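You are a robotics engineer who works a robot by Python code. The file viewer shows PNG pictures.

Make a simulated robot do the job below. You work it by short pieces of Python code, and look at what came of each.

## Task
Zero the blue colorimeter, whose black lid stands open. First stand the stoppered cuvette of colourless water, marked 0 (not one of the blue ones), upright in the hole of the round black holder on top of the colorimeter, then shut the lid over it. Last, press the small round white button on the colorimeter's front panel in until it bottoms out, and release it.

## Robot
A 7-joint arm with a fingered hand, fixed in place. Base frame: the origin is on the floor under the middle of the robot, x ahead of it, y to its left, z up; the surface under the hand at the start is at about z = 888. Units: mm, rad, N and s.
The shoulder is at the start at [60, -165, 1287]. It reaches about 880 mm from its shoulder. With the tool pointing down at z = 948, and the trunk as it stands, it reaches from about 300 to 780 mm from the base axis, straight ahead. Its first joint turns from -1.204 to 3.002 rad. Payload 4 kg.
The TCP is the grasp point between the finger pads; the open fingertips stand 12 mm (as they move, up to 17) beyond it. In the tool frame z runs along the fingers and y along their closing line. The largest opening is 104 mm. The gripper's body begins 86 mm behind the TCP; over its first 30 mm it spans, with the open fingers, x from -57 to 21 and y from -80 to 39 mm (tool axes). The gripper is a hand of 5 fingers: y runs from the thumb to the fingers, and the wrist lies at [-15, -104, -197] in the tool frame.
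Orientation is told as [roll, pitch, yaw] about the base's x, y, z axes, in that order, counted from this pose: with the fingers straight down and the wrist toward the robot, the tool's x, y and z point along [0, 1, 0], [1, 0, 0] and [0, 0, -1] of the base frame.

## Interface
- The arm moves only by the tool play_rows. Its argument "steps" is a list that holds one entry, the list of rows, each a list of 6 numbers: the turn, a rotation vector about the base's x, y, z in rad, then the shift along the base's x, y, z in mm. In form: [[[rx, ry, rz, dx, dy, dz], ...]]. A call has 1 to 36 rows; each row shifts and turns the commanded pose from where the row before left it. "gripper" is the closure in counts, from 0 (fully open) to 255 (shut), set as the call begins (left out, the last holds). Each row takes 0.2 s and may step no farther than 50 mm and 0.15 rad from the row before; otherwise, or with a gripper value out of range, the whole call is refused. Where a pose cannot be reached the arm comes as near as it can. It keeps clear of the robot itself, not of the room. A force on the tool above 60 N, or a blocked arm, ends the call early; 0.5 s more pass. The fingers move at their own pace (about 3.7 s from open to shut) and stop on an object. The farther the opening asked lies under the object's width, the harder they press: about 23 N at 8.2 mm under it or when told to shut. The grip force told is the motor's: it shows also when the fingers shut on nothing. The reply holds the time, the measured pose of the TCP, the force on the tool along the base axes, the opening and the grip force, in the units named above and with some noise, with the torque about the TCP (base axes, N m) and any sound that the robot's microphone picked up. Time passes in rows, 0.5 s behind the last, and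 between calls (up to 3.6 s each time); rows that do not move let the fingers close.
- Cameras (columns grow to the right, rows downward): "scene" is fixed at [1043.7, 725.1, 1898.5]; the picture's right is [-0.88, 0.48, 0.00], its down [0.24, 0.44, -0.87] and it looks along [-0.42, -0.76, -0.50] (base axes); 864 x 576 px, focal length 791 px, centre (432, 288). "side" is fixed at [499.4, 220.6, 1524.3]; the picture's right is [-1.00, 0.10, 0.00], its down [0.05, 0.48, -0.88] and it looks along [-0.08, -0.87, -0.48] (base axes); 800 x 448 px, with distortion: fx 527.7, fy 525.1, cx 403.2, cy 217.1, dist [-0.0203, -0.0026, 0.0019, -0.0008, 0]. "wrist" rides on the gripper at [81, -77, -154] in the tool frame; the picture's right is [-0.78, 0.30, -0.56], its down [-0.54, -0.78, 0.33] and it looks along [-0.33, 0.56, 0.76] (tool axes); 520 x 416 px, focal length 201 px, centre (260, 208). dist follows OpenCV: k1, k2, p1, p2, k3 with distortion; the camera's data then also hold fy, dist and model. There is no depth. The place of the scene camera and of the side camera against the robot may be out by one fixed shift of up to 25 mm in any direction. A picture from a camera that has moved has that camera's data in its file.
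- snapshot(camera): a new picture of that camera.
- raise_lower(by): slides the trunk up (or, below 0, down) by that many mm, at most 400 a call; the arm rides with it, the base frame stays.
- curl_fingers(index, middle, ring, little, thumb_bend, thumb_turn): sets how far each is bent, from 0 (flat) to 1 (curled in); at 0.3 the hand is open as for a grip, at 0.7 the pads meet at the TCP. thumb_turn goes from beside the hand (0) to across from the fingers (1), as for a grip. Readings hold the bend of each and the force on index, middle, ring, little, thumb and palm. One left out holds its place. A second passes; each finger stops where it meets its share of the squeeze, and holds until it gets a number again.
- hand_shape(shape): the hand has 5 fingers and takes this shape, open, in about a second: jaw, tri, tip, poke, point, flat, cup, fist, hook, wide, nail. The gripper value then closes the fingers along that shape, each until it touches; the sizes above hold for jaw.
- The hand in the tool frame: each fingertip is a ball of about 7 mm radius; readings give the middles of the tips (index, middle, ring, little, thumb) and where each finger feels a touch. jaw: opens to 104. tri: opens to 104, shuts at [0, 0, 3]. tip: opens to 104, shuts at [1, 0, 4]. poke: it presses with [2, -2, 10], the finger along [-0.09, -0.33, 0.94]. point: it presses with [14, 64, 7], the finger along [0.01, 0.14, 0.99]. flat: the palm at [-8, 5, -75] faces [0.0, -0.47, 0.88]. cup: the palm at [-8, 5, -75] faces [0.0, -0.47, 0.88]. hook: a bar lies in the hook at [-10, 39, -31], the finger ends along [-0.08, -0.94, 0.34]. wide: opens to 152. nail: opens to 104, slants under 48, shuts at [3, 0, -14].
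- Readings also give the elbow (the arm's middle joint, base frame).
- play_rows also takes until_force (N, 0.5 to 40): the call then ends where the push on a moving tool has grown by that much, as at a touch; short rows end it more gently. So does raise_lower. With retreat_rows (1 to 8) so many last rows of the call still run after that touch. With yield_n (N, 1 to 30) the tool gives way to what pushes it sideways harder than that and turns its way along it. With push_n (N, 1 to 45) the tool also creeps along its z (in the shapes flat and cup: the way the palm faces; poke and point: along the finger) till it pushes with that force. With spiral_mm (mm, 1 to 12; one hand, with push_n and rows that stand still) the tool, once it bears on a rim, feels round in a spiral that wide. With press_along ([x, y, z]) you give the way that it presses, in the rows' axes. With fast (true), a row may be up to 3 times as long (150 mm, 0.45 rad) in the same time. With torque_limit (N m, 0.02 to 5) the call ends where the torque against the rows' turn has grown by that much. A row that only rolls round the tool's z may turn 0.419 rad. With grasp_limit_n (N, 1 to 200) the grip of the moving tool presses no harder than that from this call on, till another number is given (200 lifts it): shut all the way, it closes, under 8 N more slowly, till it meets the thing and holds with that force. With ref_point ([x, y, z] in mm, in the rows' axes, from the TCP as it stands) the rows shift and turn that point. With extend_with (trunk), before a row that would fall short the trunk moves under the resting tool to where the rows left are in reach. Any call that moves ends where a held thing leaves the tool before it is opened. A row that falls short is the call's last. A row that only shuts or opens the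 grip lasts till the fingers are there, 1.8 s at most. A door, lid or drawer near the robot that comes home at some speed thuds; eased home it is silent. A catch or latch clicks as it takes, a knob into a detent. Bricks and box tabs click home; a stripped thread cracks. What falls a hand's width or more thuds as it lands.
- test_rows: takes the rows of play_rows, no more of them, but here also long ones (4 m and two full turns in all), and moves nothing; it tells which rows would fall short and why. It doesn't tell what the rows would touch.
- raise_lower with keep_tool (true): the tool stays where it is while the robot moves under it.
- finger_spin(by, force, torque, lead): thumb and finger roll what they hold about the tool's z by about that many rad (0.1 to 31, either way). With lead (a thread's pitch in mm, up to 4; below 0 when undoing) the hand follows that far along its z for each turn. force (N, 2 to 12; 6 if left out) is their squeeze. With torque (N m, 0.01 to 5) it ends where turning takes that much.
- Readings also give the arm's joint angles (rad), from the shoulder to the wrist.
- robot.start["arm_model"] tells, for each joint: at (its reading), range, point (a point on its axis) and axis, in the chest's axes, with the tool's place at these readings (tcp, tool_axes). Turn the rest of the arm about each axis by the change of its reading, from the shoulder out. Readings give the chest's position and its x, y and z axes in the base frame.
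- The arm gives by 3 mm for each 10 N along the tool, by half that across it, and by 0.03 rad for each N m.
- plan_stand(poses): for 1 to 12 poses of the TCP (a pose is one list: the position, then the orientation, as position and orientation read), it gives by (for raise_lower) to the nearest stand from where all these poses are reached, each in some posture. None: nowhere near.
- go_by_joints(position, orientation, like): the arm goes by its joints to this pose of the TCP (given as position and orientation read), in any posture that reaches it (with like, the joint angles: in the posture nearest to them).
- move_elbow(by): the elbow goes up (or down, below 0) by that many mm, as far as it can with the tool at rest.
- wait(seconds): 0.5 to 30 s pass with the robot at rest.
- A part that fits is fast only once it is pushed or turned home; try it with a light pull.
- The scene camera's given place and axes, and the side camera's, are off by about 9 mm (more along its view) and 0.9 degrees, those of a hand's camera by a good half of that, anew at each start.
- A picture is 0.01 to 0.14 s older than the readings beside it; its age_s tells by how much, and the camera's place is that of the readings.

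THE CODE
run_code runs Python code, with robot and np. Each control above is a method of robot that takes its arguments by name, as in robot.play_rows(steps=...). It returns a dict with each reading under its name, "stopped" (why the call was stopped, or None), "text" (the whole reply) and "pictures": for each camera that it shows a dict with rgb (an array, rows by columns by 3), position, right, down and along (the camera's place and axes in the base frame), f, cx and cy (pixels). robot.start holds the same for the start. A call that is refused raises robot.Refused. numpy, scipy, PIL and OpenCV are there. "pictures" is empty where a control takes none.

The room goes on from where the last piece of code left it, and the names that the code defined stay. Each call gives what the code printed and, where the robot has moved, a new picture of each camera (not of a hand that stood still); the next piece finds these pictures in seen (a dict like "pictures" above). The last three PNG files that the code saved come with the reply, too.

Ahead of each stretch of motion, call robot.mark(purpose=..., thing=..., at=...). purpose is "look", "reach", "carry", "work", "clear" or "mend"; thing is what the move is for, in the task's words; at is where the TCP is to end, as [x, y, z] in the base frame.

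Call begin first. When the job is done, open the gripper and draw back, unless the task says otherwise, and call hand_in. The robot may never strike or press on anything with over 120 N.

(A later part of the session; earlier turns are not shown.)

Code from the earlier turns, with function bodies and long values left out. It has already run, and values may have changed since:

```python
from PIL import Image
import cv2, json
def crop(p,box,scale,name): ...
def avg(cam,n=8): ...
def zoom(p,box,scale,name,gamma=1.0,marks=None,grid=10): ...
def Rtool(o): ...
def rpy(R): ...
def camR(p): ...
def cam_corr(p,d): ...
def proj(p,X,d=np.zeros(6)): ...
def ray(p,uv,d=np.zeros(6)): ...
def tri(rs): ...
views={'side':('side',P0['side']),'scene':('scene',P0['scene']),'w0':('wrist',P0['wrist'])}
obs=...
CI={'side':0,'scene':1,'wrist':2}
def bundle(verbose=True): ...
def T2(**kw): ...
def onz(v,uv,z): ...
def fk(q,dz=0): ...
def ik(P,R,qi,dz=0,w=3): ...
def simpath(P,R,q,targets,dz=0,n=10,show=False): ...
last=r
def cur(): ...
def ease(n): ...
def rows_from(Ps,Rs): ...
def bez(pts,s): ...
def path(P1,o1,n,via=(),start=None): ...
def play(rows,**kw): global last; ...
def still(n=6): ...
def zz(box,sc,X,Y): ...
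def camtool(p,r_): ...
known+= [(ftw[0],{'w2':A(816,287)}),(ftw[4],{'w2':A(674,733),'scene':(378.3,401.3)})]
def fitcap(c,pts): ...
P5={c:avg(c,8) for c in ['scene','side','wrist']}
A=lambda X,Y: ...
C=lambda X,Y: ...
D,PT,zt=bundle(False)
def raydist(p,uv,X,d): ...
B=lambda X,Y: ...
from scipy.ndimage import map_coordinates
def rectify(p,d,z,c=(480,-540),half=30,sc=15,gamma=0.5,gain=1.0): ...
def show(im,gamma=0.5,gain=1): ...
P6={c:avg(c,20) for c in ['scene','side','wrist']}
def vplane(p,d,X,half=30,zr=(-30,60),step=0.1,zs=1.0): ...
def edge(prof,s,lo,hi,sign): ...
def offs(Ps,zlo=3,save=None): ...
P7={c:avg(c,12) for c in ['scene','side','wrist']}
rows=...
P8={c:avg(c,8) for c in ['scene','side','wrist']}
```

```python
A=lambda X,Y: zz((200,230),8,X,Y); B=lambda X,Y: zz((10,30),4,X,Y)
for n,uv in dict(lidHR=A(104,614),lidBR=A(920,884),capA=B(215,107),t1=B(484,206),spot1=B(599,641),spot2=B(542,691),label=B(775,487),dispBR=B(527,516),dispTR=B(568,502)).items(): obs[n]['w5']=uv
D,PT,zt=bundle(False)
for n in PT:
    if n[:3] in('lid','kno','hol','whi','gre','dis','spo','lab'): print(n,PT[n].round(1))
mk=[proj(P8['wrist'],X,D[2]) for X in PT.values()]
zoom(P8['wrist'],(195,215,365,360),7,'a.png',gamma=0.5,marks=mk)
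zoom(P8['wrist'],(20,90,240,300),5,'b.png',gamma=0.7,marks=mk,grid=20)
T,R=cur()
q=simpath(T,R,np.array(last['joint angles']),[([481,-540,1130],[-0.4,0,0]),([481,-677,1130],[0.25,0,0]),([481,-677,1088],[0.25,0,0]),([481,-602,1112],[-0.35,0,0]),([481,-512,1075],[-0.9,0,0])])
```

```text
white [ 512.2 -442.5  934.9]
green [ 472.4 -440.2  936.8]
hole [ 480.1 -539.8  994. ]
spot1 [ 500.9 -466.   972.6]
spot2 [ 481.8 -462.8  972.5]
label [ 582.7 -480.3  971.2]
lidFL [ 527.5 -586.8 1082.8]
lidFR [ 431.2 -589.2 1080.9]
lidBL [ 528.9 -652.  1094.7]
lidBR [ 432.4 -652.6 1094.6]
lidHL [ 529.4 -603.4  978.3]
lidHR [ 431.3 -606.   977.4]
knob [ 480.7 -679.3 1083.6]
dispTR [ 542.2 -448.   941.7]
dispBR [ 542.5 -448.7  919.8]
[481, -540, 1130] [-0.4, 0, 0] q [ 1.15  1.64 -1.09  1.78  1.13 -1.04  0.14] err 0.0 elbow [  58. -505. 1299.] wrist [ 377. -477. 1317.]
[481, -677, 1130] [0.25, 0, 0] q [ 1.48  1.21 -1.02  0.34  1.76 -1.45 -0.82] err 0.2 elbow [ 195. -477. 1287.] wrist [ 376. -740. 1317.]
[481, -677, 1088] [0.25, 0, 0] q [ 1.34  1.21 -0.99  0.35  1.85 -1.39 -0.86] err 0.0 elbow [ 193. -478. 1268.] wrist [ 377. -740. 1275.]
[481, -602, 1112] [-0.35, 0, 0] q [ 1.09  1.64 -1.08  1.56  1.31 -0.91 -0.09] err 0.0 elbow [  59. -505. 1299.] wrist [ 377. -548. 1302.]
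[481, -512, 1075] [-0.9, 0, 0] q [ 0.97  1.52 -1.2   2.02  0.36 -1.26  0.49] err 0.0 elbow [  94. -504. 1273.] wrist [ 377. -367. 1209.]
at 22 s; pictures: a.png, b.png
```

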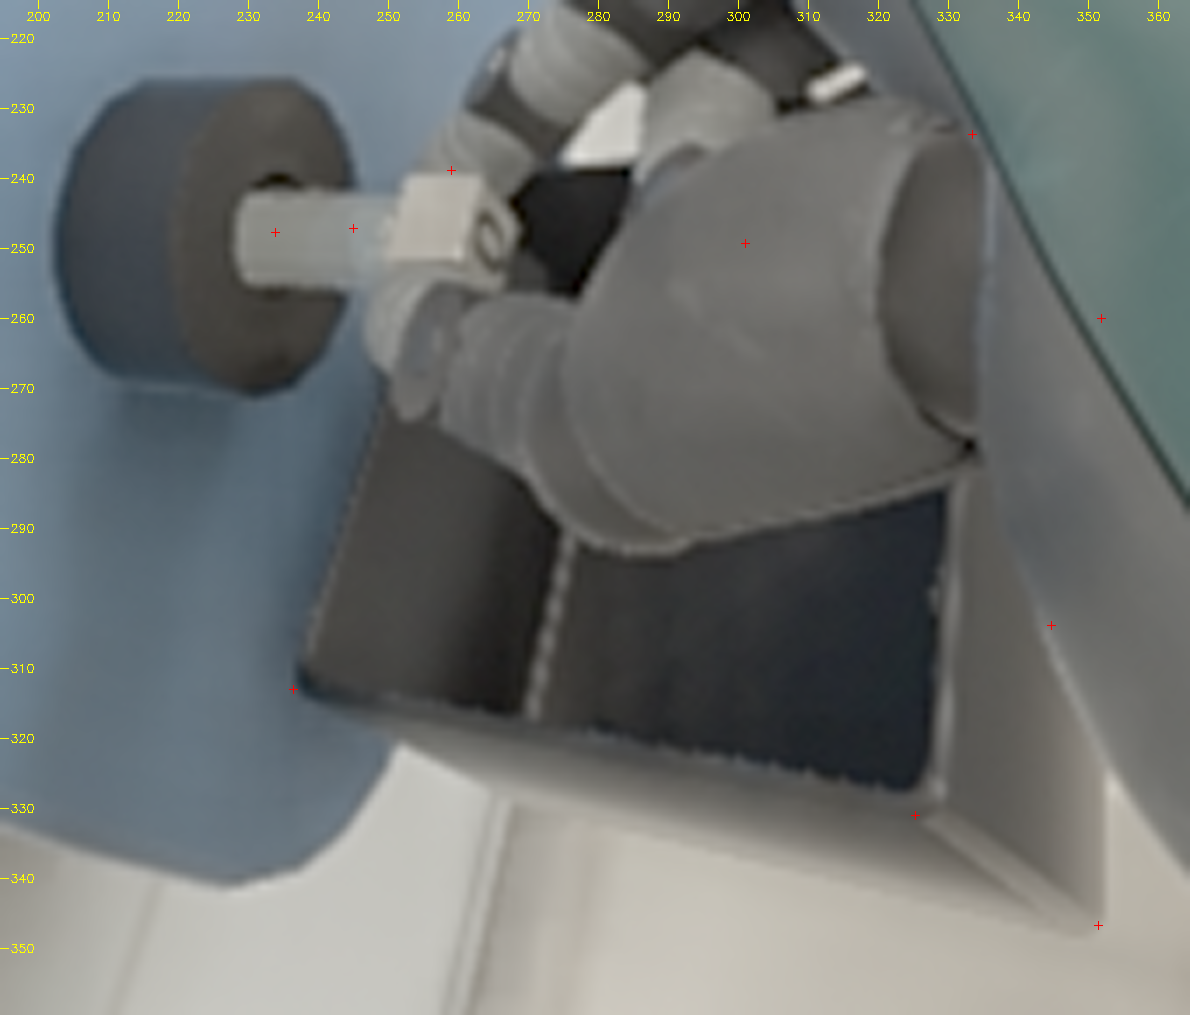

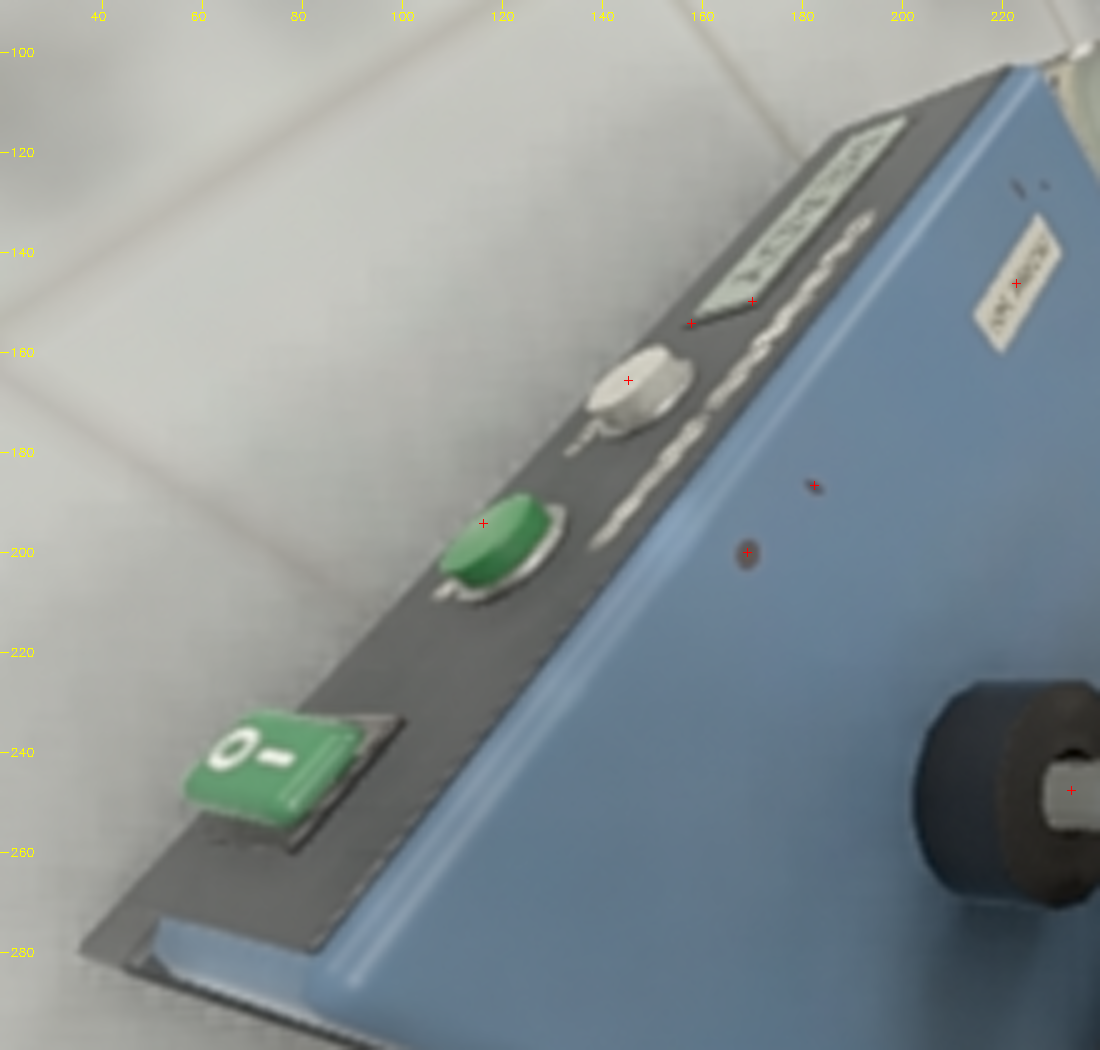

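```python
views['w8']=('wrist',P8['wrist'])
A=lambda X,Y: zz((195,215),7,X,Y); B=lambda X,Y: zz((20,90),5,X,Y)
for n,uv in dict(lidHR=A(294,692),lidBR=A(1104,935),lidFR=A(936,812),spot1=B(814,487),spot2=B(747,554),label=B(1018,283),dispBR=B(690,321),dispTR=B(752,299),white=B(626,378),green=B(487,533)).items(): obs[n]['w8']=uv
obs['lidFR']['w5']=zz((200,230),8,700,742)
robot.mark(purpose='clear',thing='stoppered cuvette of colourless water, marked 0',at=[481,-536,1075])
T,R=cur()
rows=[[0]*6]*4+[[0,0,0,0,0,d] for d in (2,6,10,13,15)]
r=play(rows,gripper=150)
robot.mark(purpose='reach',thing='black lid',at=[481,-679,1088])
rows=path([481,-679,1122],[0,0,0],12,via=[[481,-538,1135],[481,-590,1148],[481,-675,1145]])
T,R=cur();print((T+np.cumsum(np.array(rows)[:,3:],0)).round(0))
print(robot.test_rows(steps=[rows])['text'])
P9={c:avg(c,6) for c in ['scene','side','wrist']}
offs(P9,zlo=4,save='a.png')
```

```text
time_s: 25.2
position: [477.7, -538.9, 1073.3]
orientation: [-0.506, -0.03, -0.002]
force: [-0.4, 0.3, 0.5]
wrist_torque: [0.01, -0.01, 0.02]
opening: 43.2
grip_force: 0.1
shape: tip
bend: [0.53, 0.93, 0.95, 0.96, 0.54, 1.0]
finger forces: [0.1, 0.0, 0.1, 0.0, 0.0, 0.0]
fingertips: [[0.5, 28.1, 3.8], [-8.6, -4.2, -47.2], [-25.4, -7.3, -55.3], [-37.2, -7.5, -62.0], [-0.2, -30.3, 2.7]]
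joint angles: [1.044, 1.653, -1.19, 1.881, 0.841, -0.915, 0.375]
elbow: [52.4, -499.8, 1300.5]
joints allow a turn about the tool's z of: [1.745, -3.142]
trunk travel left (down, up): [-783.0, 127.0]
chest position: [0.7, -5.2, 1289.0]
chest axes: [[1.0, 0.0, -0.0011], [0.0, 1.0, 0.0041], [0.0011, -0.0041, 1.0]]
[[ 478. -539. 1077.]
 [ 478. -540. 1089.]
 [ 479. -545. 1104.]
 [ 480. -556. 1119.]
 [ 480. -575. 1131.]
 [ 481. -601. 1138.]
 [ 481. -628. 1140.]
 [ 481. -651. 1138.]
 [ 481. -668. 1133.]
 [ 481. -676. 1128.]
 [ 481. -679. 1124.]
 [ 481. -679. 1122.]]
every row is in reach
fingertips at the last pose, as now bent (base frame): [[511.0, -679.0, 1117.0], [479.0, -688.0, 1168.0], [476.0, -704.0, 1176.0], [475.0, -716.0, 1183.0], [453.0, -679.0, 1118.0]]
wrist [-0.88 -0.47  0.  ] holder 0.61 45.9 tube [[1.41, 13.5], [0.07, 11.8], [0.93, 17.1]]
side [-1.    0.04  0.  ] holder -0.25 46.4 tube [[1.37, 13.3], [1.46, 13.8], [1.16, 14.6]]
scene [-0.91  0.41  0.  ] holder 0.01 46.0 tube [[1.01, 13.3], [2.03, 14.3], [1.06, 18.0]]
low (array([-1.3537318 , -0.49359217]), array([0.00194085])) high (array([-1.1299617 ,  0.11343708]), array([0.00116597]))
at 25 s; pictures: scene, wrist, side, a.png
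```

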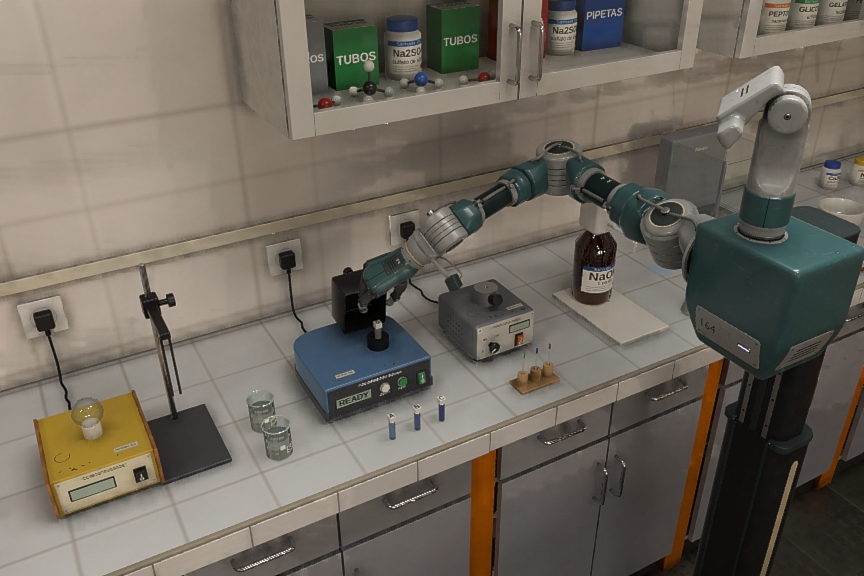

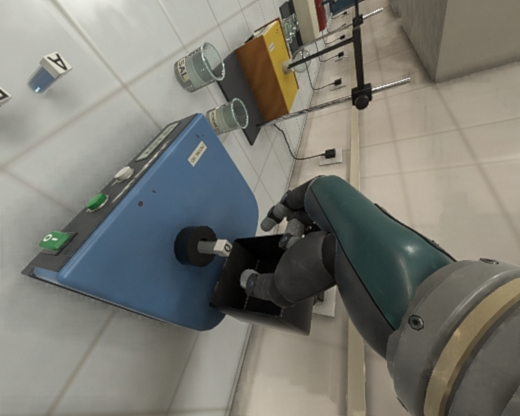

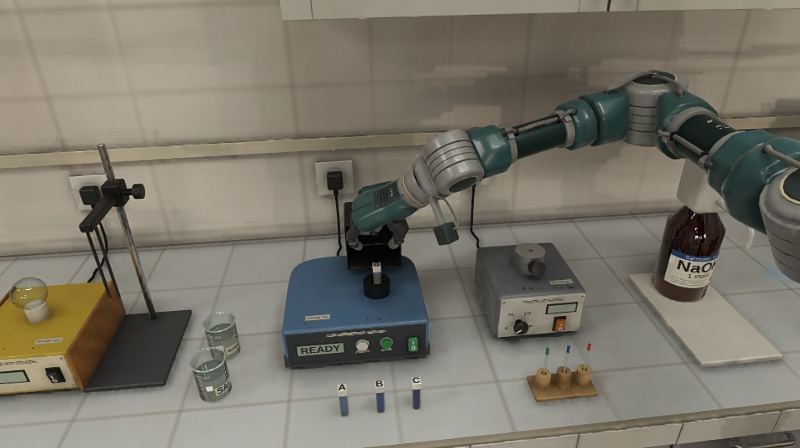

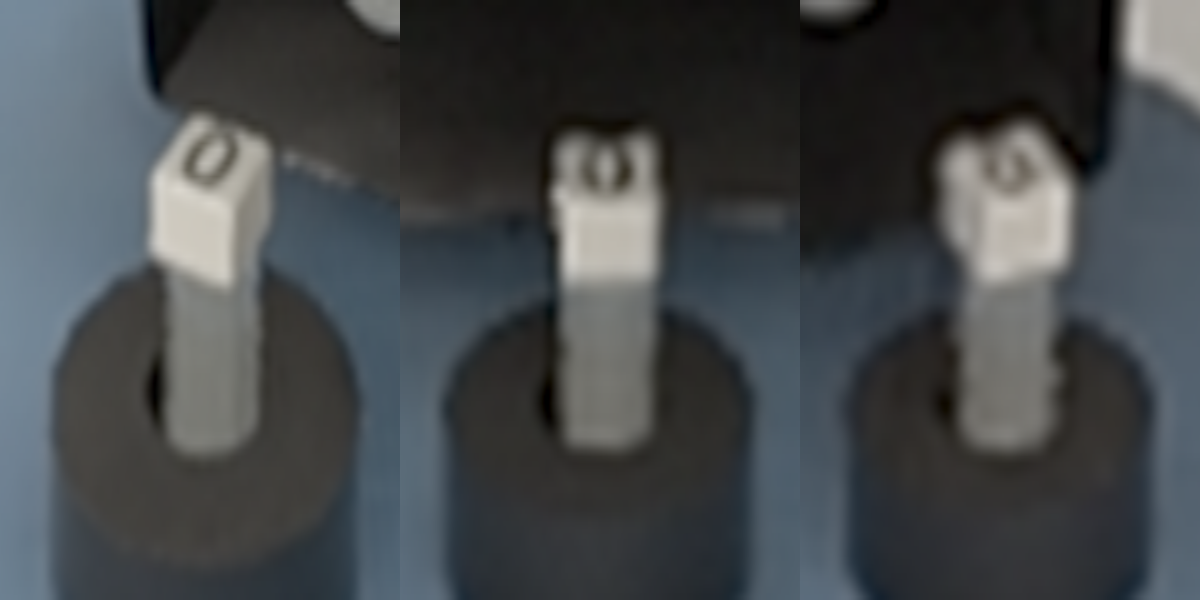

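```python
r=play(rows)
P10={c:avg(c,8) for c in ['scene','side','wrist']}; st10=last
D,PT,zt=bundle(False)
mk=[proj(P10['wrist'],X,D[2]) for X in PT.values()]
zoom(P10['wrist'],(120,150,310,320),6,'a.png',gamma=0.5,marks=mk)
zoom(P10['wrist'],(210,210,290,290),12,'b.png',gamma=0.5,marks=mk)
zoom(P10['side'],(325,150,415,230),11,'c.png',gamma=0.6)
```

```text
time_s: 28.6
position: [482.1, -679.6, 1121.2]
orientation: [-0.001, -0.006, 0.005]
force: [0.1, -1.3, 0.8]
wrist_torque: [0.0, 0.01, 0.0]
opening: 43.2
grip_force: 0.2
shape: tip
bend: [0.53, 0.93, 0.95, 0.96, 0.54, 1.0]
finger forces: [0.0, 0.1, 0.0, 0.0, 0.0, 0.1]
fingertips: [[0.5, 28.1, 3.8], [-8.6, -4.2, -47.2], [-25.4, -7.3, -55.3], [-37.2, -7.5, -62.0], [-0.2, -30.3, 2.7]]
joint angles: [1.183, 1.442, -0.949, 0.901, 1.747, -1.176, -0.625]
elbow: [118.9, -497.2, 1273.8]
joints allow a turn about the tool's z of: [2.443, -0.349]
trunk travel left (down, up): [-783.0, 127.0]
chest position: [1.5, -5.5, 1288.0]
chest axes: [[1.0, 0.0, -0.0015], [0.0, 1.0, 0.005], [0.0015, -0.005, 1.0]]
at 29 s; pictures: scene, wrist, side, a.png, b.png, c.png
```

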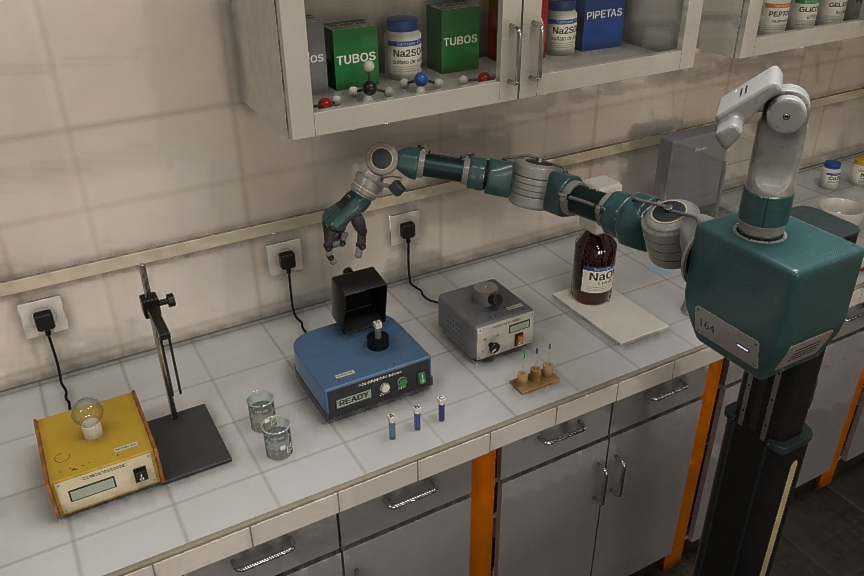

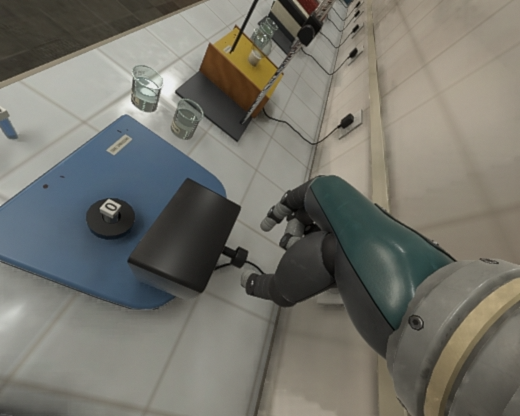

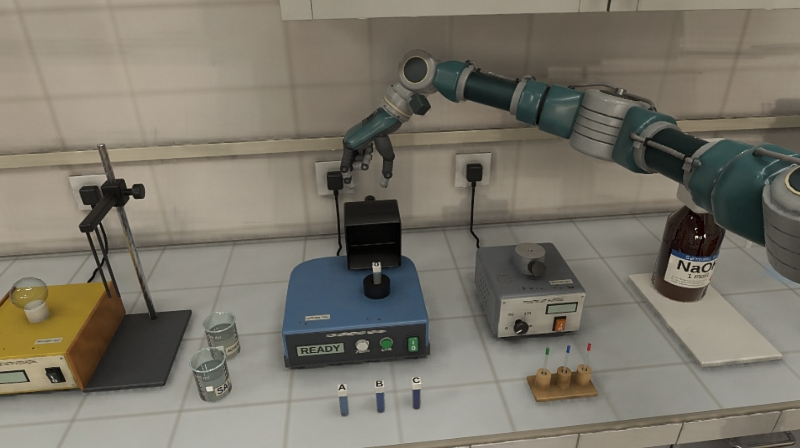

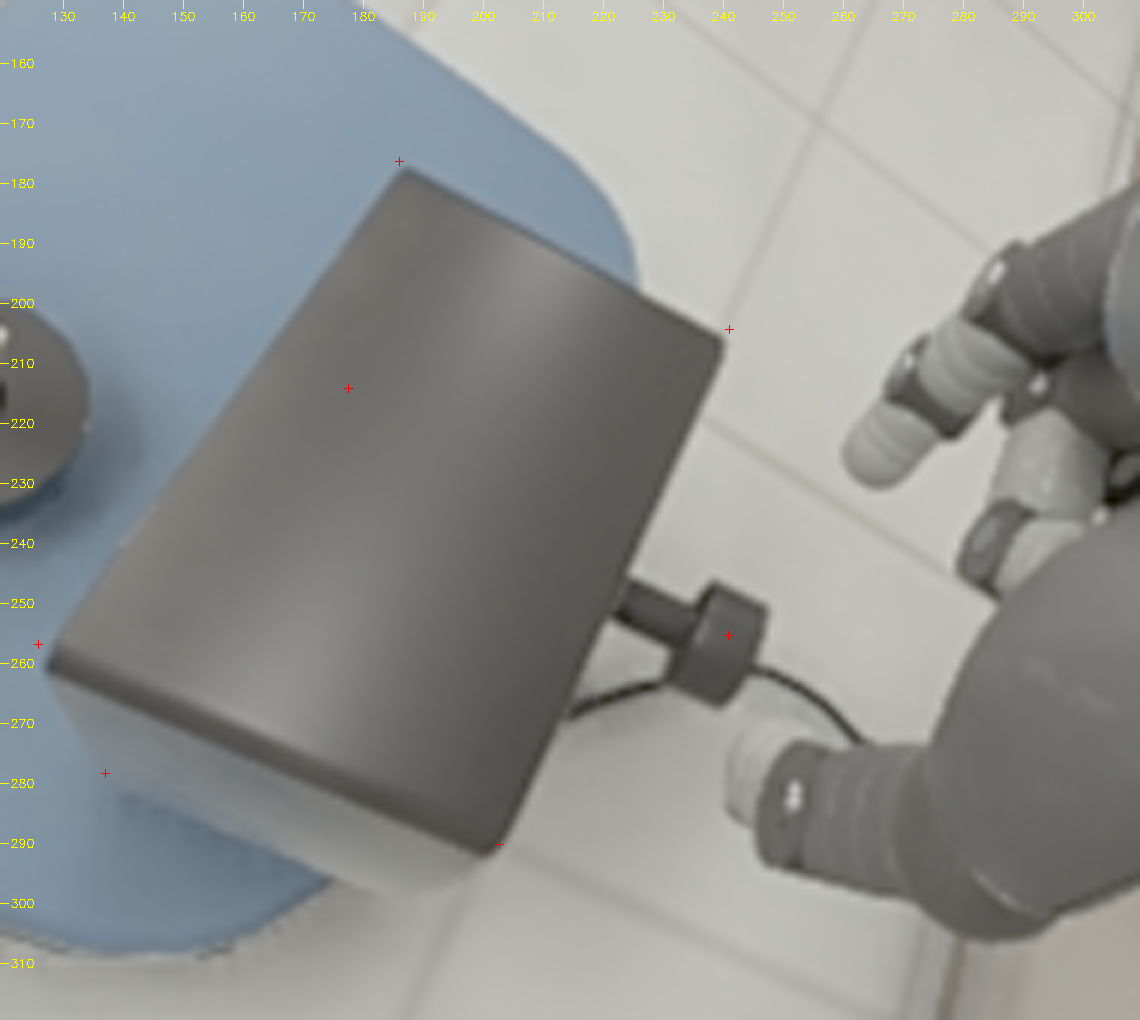

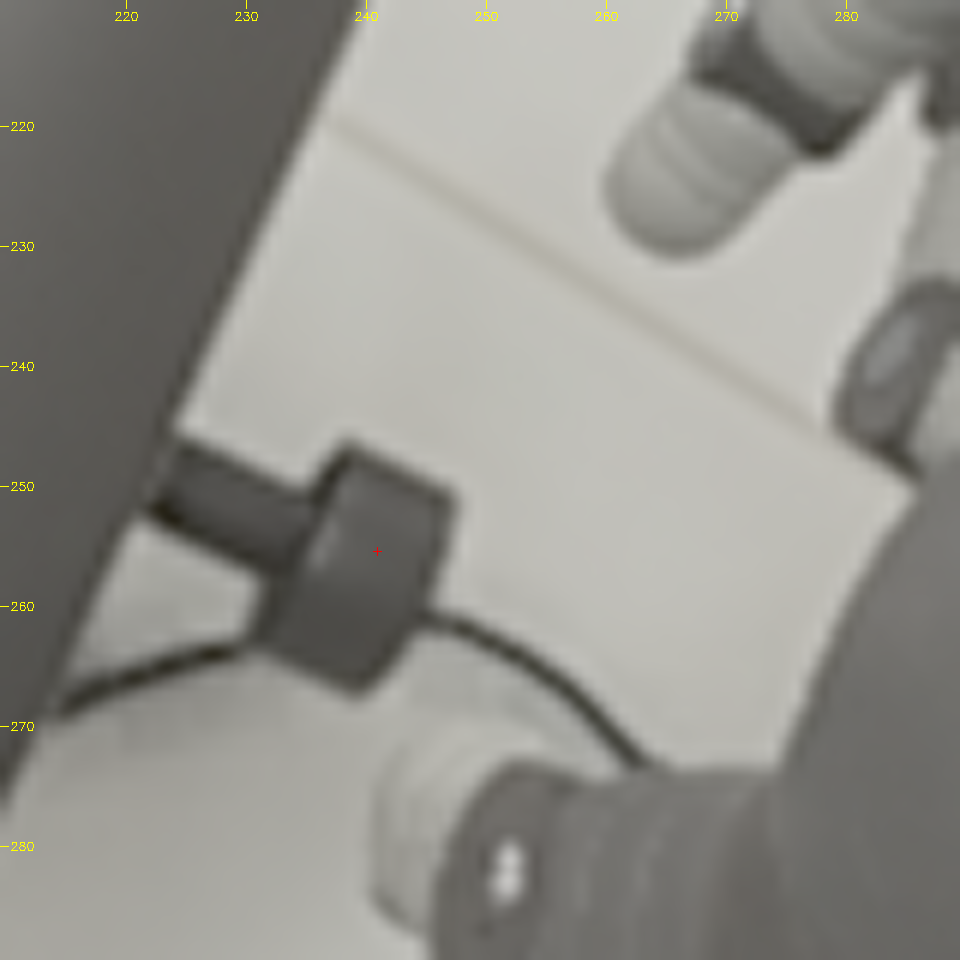

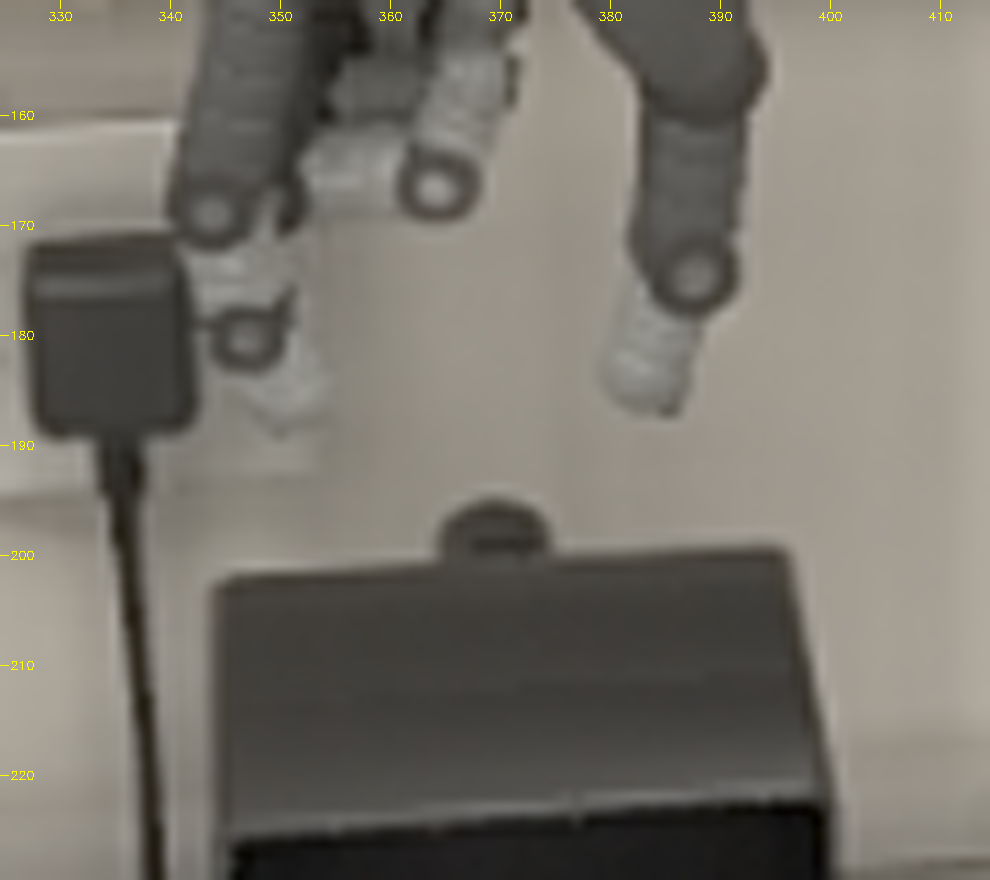

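```python
views['w10']=('wrist',P10['wrist']); views['w9']=('wrist',P9['wrist'])
zoom(P10['wrist'],(0,110,150,250),7,'a.png',gamma=0.7,marks=[proj(P10['wrist'],X,D[2]) for X in PT.values()])
zoom(P9['wrist'],(130,140,330,345),5,'b.png',gamma=0.5,marks=[proj(P9['wrist'],X,D[2]) for X in PT.values()])
T,R=cur(); ftw=[T+R@np.array(f) for f in last['fingertips']]
zoom(P10['scene'],(315,230,395,300),12,'c.png',gamma=0.6,marks=[proj(P10['scene'],X,D[1]) for X in (ftw[0],ftw[4],PT['knob'])])
print(camtool(P10['wrist'],last)[0],[proj(P10['side'],X,D[0]) for X in (ftw[0],ftw[4])],[proj(P10['wrist'],X,D[2]) for X in (ftw[0],ftw[4])])
```

```text
[  81.13308671  -76.17575074 -153.44102202] [array([352.74676983, 184.47062397]), array([383.95531851, 182.04102898])] [array([266.43629106, 224.68948528]), array([249.35685262, 279.52927627])]
at 29 s; pictures: a.png, b.png, c.png
```

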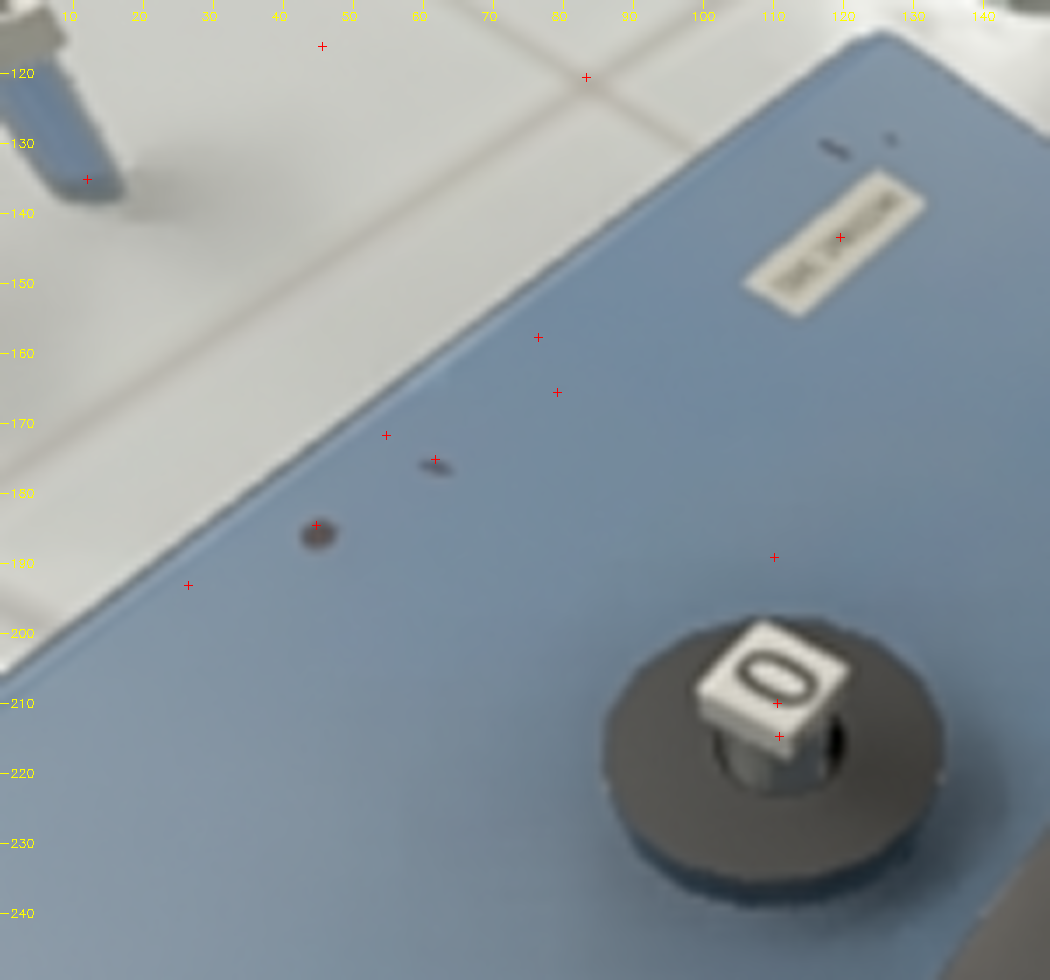

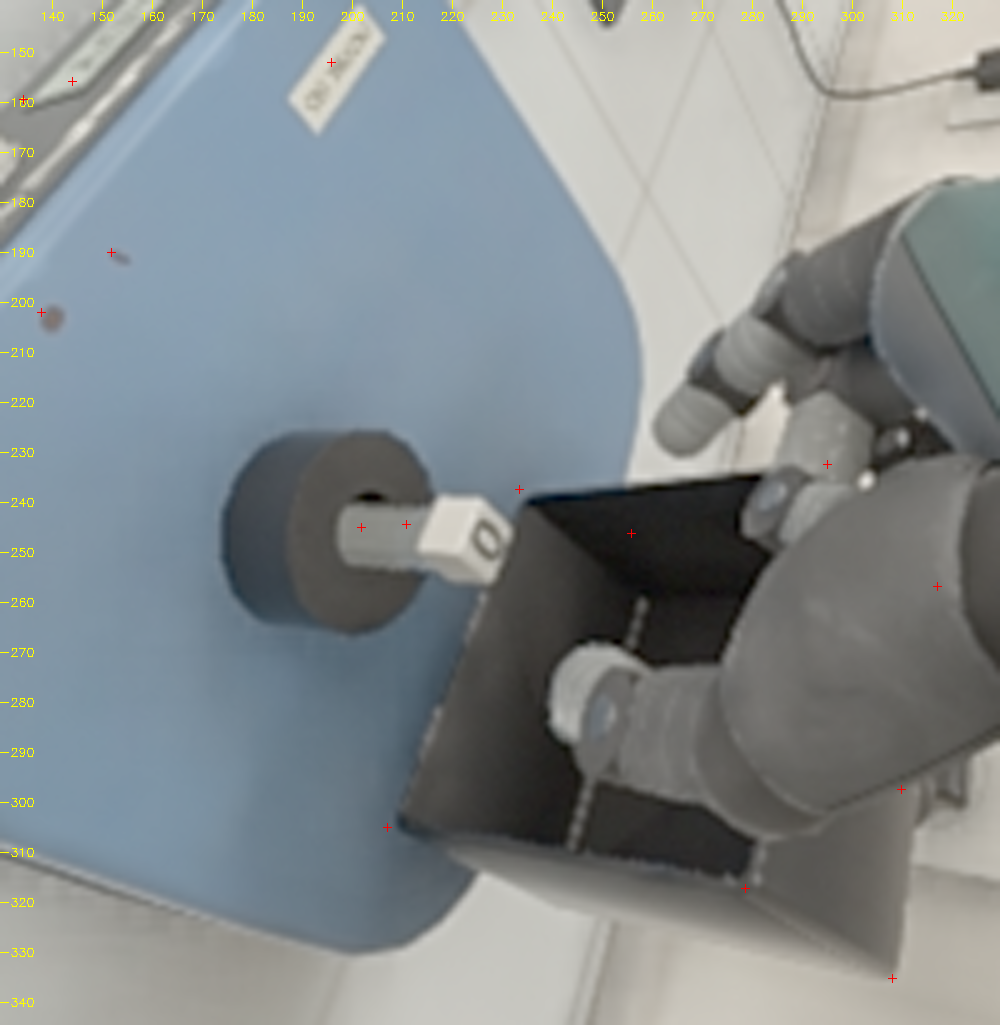

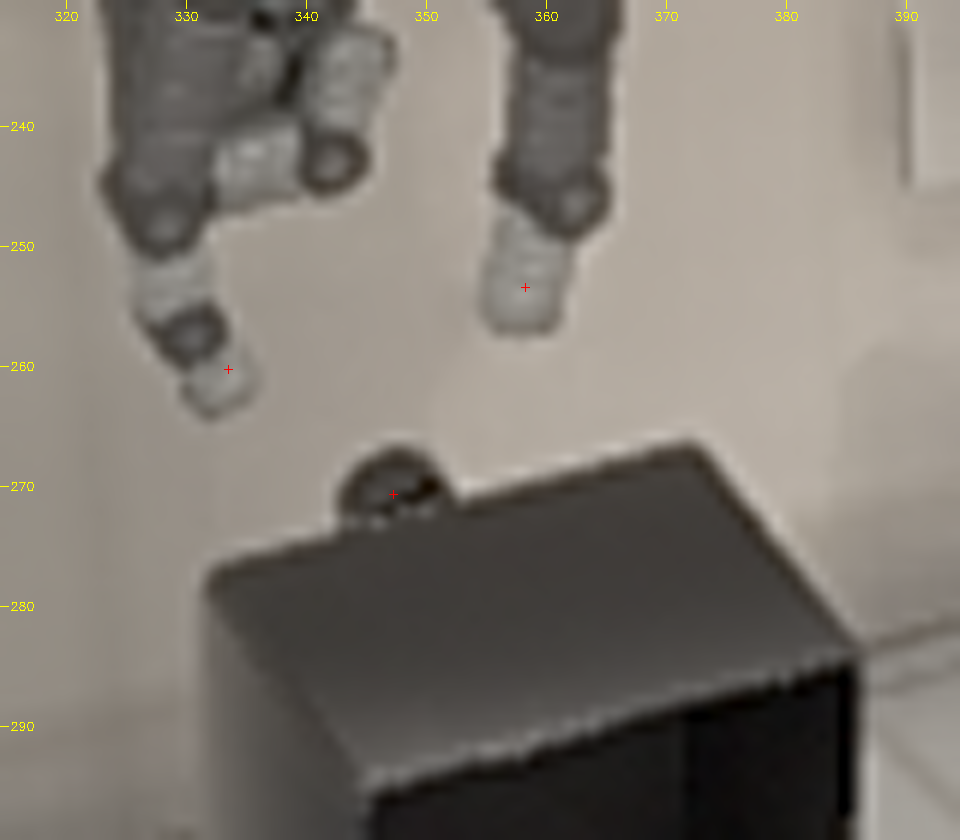

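```python
A=lambda X,Y: zz((120,150),6,X,Y); B=lambda X,Y: zz((0,110),7,X,Y); K=lambda X,Y: zz((210,210),12,X,Y); W9=lambda X,Y: zz((130,140),5,X,Y); C=lambda X,Y: zz((315,230),12,X,Y)
for n,uv in dict(lidFL=A(404,164),lidBL=A(727,340),lidBR=A(492,860),lidFR=A(42,667),knob=K(354,569),spot1=B(436,467),spot2=B(318,535),label=B(837,242),t1=B(584,87),hole=B(776,740)).items(): obs[n]['w10']=uv
for n,uv in dict(lidHL=W9(521,496),lidHR=W9(393,826),lidBR=W9(897,982),lidFR=W9(757,895),spot1=W9(120,257),spot2=W9(52,318),label=W9(338,68),hole=W9(366,530)).items(): obs[n]['w9']=uv
obs['knob']['side']=(369.5,200.6); obs['knob']['scene']=(347.3,271.4)
known+=[(ftw[0],{'w10':K(676,186),'scene':C(222,380)}),(ftw[4],{'w10':K(476,832),'scene':C(522,296),'side':zz((325,150),11,645,366)})]
D,PT,zt=bundle(False)
for n in PT:
    if n[:3] in('lid','kno','hol','whi','gre','dis','spo','lab'): print(n,PT[n].round(1),{v:(proj(views[v][1],PT[n],D[CI[views[v][0]]])-uv).round(1).tolist() for v,uv in obs[n].items()})
print(D.round(3))
u=(PT['lidFL']+PT['lidFR']-PT['lidHL']-PT['lidHR'])/2; w=(PT['lidBL']+PT['lidBR']-PT['lidFL']-PT['lidFR'])/2
print(np.degrees(np.arctan2(u[2],u[1])),np.degrees(np.arctan2(w[2],w[1]))-90,np.linalg.norm(u),np.linalg.norm(w))
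def cylpts(c,ax,r_,h):
    ax=ax/np.linalg.norm(ax);e1=np.array([1.,0,0]);e2=np.cross(ax,e1)
    return np.array([c+s*h/2*ax+r_*(np.cos(t)*e1+np.sin(t)*e2) for s in(-1,1) for t in np.linspace(0,6.28,17)])
cp=cylpts(PT['knob'],w,9.5,10)
zoom(P10['wrist'],(218,238,258,278),18,'a.png',gamma=0.5,marks=proj(P10['wrist'],cp,D[2]))
zoom(P10['side'],(355,188,385,212),24,'b.png',gamma=0.5,marks=proj(P10['side'],cp,D[0]))
zoom(P10['scene'],(333,259,363,283),24,'c.png',gamma=0.5,marks=proj(P10['scene'],cp,D[1]))
```

```text
white [ 511.9 -442.6  935. ] {'side': [0.3, 0.0], 'scene': [-0.1, 0.1], 'w0': [-0.1, -0.1], 'w2': [-0.2, -0.3], 'w3': [0.9, 0.3], 'w8': [0.2, 0.6]}
green [ 471.8 -442.5  935.5] {'side': [-0.0, -0.2], 'scene': [-0.3, -0.0], 'w2': [0.0, -0.1], 'w8': [0.1, 0.5]}
hole [ 479.4 -539.9  994.2] {'side': [0.2, 0.2], 'scene': [0.1, 0.1], 'w0': [0.4, -0.2], 'w5': [-0.1, -0.1], 'w10': [0.3, -0.1], 'w9': [-0.9, -0.2]}
spot1 [ 500.5 -466.9  972.3] {'side': [-0.1, -0.2], 'scene': [0.1, 0.2], 'w0': [0.2, -0.0], 'w2': [-0.0, -0.2], 'w5': [-0.1, 0.3], 'w8': [0.2, 0.4], 'w10': [0.3, -0.4], 'w9': [-1.5, -0.4]}
spot2 [ 481.5 -463.7  972.2] {'side': [-0.1, 0.1], 'scene': [-0.3, -0.1], 'w0': [0.4, -0.1], 'w2': [-0.0, -0.2], 'w5': [0.1, 0.3], 'w8': [0.2, 0.5], 'w10': [0.3, -0.5], 'w9': [-1.8, -0.4]}
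label [ 582.1 -481.   971.6] {'side': [0.2, -0.0], 'scene': [0.1, -0.2], 'w0': [0.3, -0.1], 'w5': [0.1, -0.1], 'w8': [-0.0, 0.5], 'w10': [0.5, -0.3], 'w9': [-1.2, -0.6]}
lidFL [ 527.4 -587.2 1084. ] {'side': [-0.4, -0.8], 'scene': [-0.3, 0.3], 'w10': [-0.0, -0.4]}
lidFR [ 431.1 -587.6 1083.8] {'side': [-0.4, -0.6], 'scene': [-0.1, -0.6], 'w8': [0.4, 0.4], 'w5': [-0.8, 1.3], 'w10': [0.8, -1.6], 'w9': [-2.0, -0.2]}
lidBL [ 527.7 -652.4 1095. ] {'side': [0.1, 0.3], 'scene': [0.1, -0.2], 'w10': [0.4, -0.7]}
lidBR [ 430.6 -652.4 1095. ] {'side': [0.1, 0.3], 'scene': [0.5, -0.2], 'w5': [0.1, 1.0], 'w8': [-0.3, 0.1], 'w10': [0.6, -1.3], 'w9': [-0.9, 0.1]}
lidHL [ 528.  -605.4  977.2] {'side': [0.2, -0.1], 'scene': [0.0, 0.4], 'w9': [-0.7, -0.1]}
lidHR [ 430.3 -605.2  978.2] {'side': [0.0, -0.2], 'scene': [0.1, 0.3], 'w5': [-0.1, 0.0], 'w8': [0.1, 0.1], 'w9': [-1.0, 0.6]}
knob [ 479.5 -678.3 1082.5] {'side': [0.0, 0.0], 'scene': [0.3, 0.1], 'w10': [0.4, -0.8]}
dispTR [ 541.9 -448.4  941.8] {'side': [-0.1, -0.3], 'scene': [-0.1, -0.0], 'w2': [-0.2, -0.1], 'w3': [0.5, 0.3], 'w5': [-0.0, -0.3], 'w8': [0.1, 0.7]}
dispBR [ 542.2 -449.1  919.9] {'side': [0.1, 0.2], 'scene': [-0.1, -0.3], 'w2': [0.0, -0.2], 'w3': [0.2, 0.5], 'w5': [0.1, -0.4], 'w8': [0.3, 0.7]}
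[[-11.666 -12.367  -4.395   0.002   0.007   0.019]
 [-10.284  -9.192 -13.02   -0.001   0.004   0.011]
 [ -0.036  -2.76   -5.186   0.003  -0.003   0.006]]
80.42599552502878 80.28620907451236 107.64163850173838 65.92149060164533
at 29 s; pictures: a.png, b.png, c.png
```

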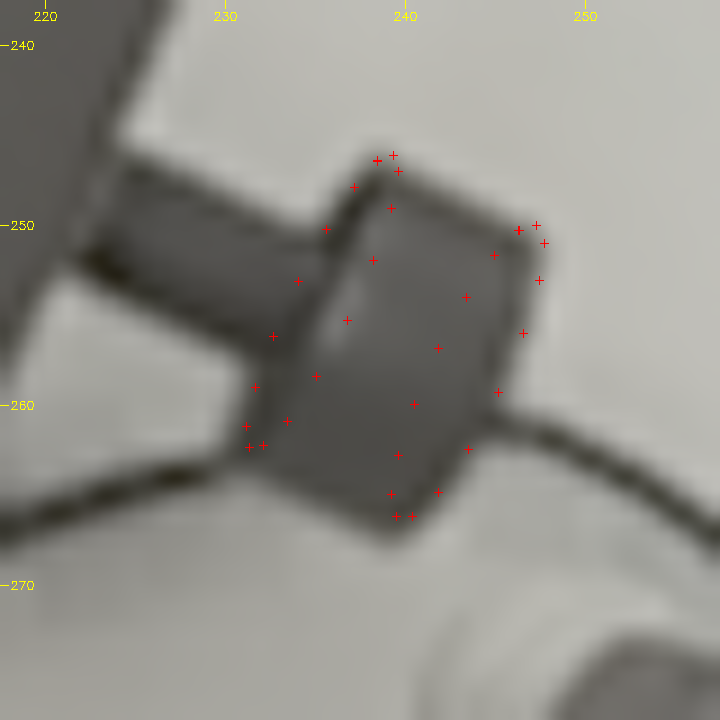

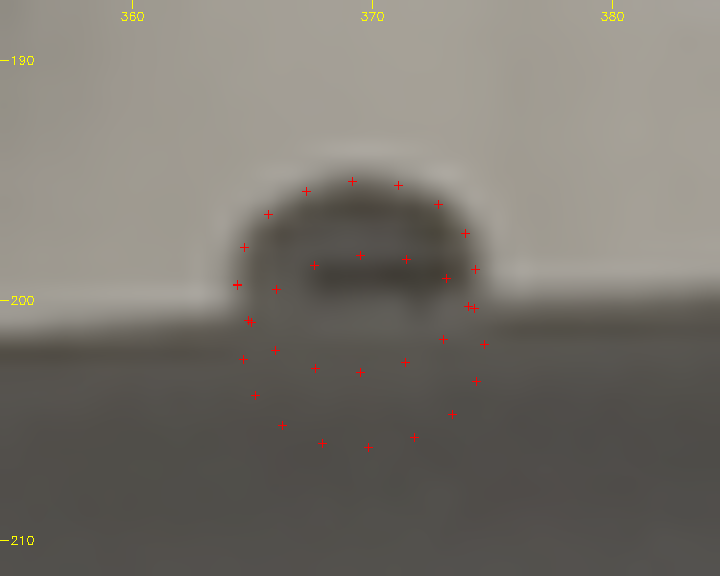

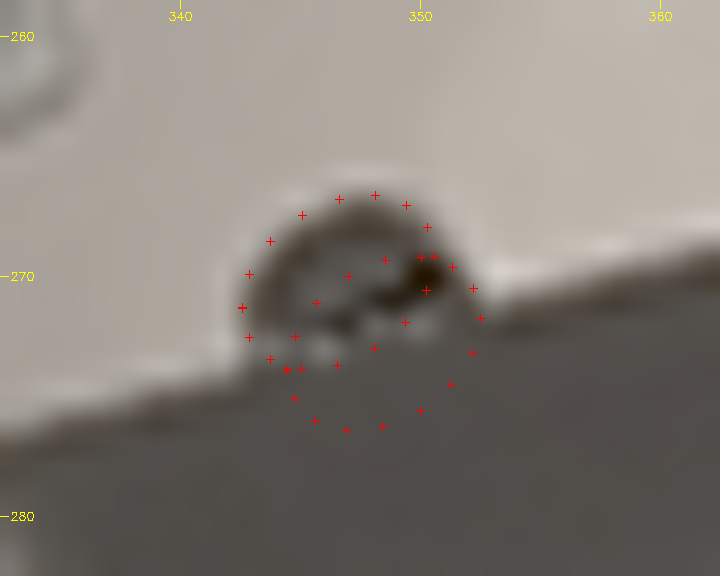

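```python
OK_=[0.08,0,0]
pin=np.array([0.6,-1.0,3.6])
tg=np.array([479.2,-678.1,1082.3])-Rtool(OK_)@pin
rows=path(tg,OK_,6)
print(tg,robot.test_rows(steps=[rows])['text'])
r=play(rows)
P11={c:avg(c,6) for c in ['scene','side','wrist']}; st11=last
T,R=cur(); ftw=[T+R@np.array(f) for f in last['fingertips']]; print(ftw[0],ftw[4])
Xs=[ftw[0],ftw[4],(ftw[0]+ftw[4])/2]
zoom(P11['wrist'],(215,210,295,295),11,'a.png',gamma=0.5,marks=[proj(P11['wrist'],X,D[2]) for X in Xs])
zoom(P11['side'],(335,165,405,220),14,'b.png',gamma=0.6,marks=[proj(P11['side'],X,D[0]) for X in Xs])
zoom(P11['scene'],(315,240,385,295),14,'c.png',gamma=0.6,marks=[proj(P11['scene'],X,D[1]) for X in Xs])
```

```text
[ 480.2        -678.98577392 1085.84053733] every row is in reach
fingertips at the last pose, as now bent (base frame): [[509.0, -678.0, 1082.0], [477.0, -691.0, 1132.0], [474.0, -708.0, 1139.0], [473.0, -720.0, 1145.0], [451.0, -678.0, 1083.0]]
time_s: 30.0
position: [481.9, -678.3, 1085.5]
orientation: [0.08, 0.003, 0.0]
force: [0.7, -0.2, 0.0]
wrist_torque: [0.01, 0.0, -0.02]
opening: 43.2
grip_force: 0.1
shape: tip
bend: [0.53, 0.93, 0.95, 0.96, 0.54, 1.0]
finger forces: [0.0, 0.0, 0.0, 0.1, 0.0, 0.1]
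fingertips: [[0.5, 28.1, 3.8], [-8.6, -4.2, -47.2], [-25.4, -7.3, -55.3], [-37.2, -7.5, -62.0], [-0.2, -30.3, 2.7]]
joint angles: [1.114, 1.401, -0.946, 0.796, 1.852, -1.169, -0.688]
elbow: [133.6, -495.9, 1266.2]
joints allow a turn about the tool's z of: [2.269, -0.175]
trunk travel left (down, up): [-783.0, 127.0]
chest position: [1.7, -5.6, 1288.0]
chest axes: [[1.0, 0.0, -0.0017], [0.0, 1.0, 0.005], [0.0017, -0.005, 1.0]]
[ 509.9886299  -677.49792331 1081.66782785] [ 451.59201432 -678.28359067 1082.8835645 ]
at 30 s; pictures: scene, wrist, side, a.png, b.png, c.png
```

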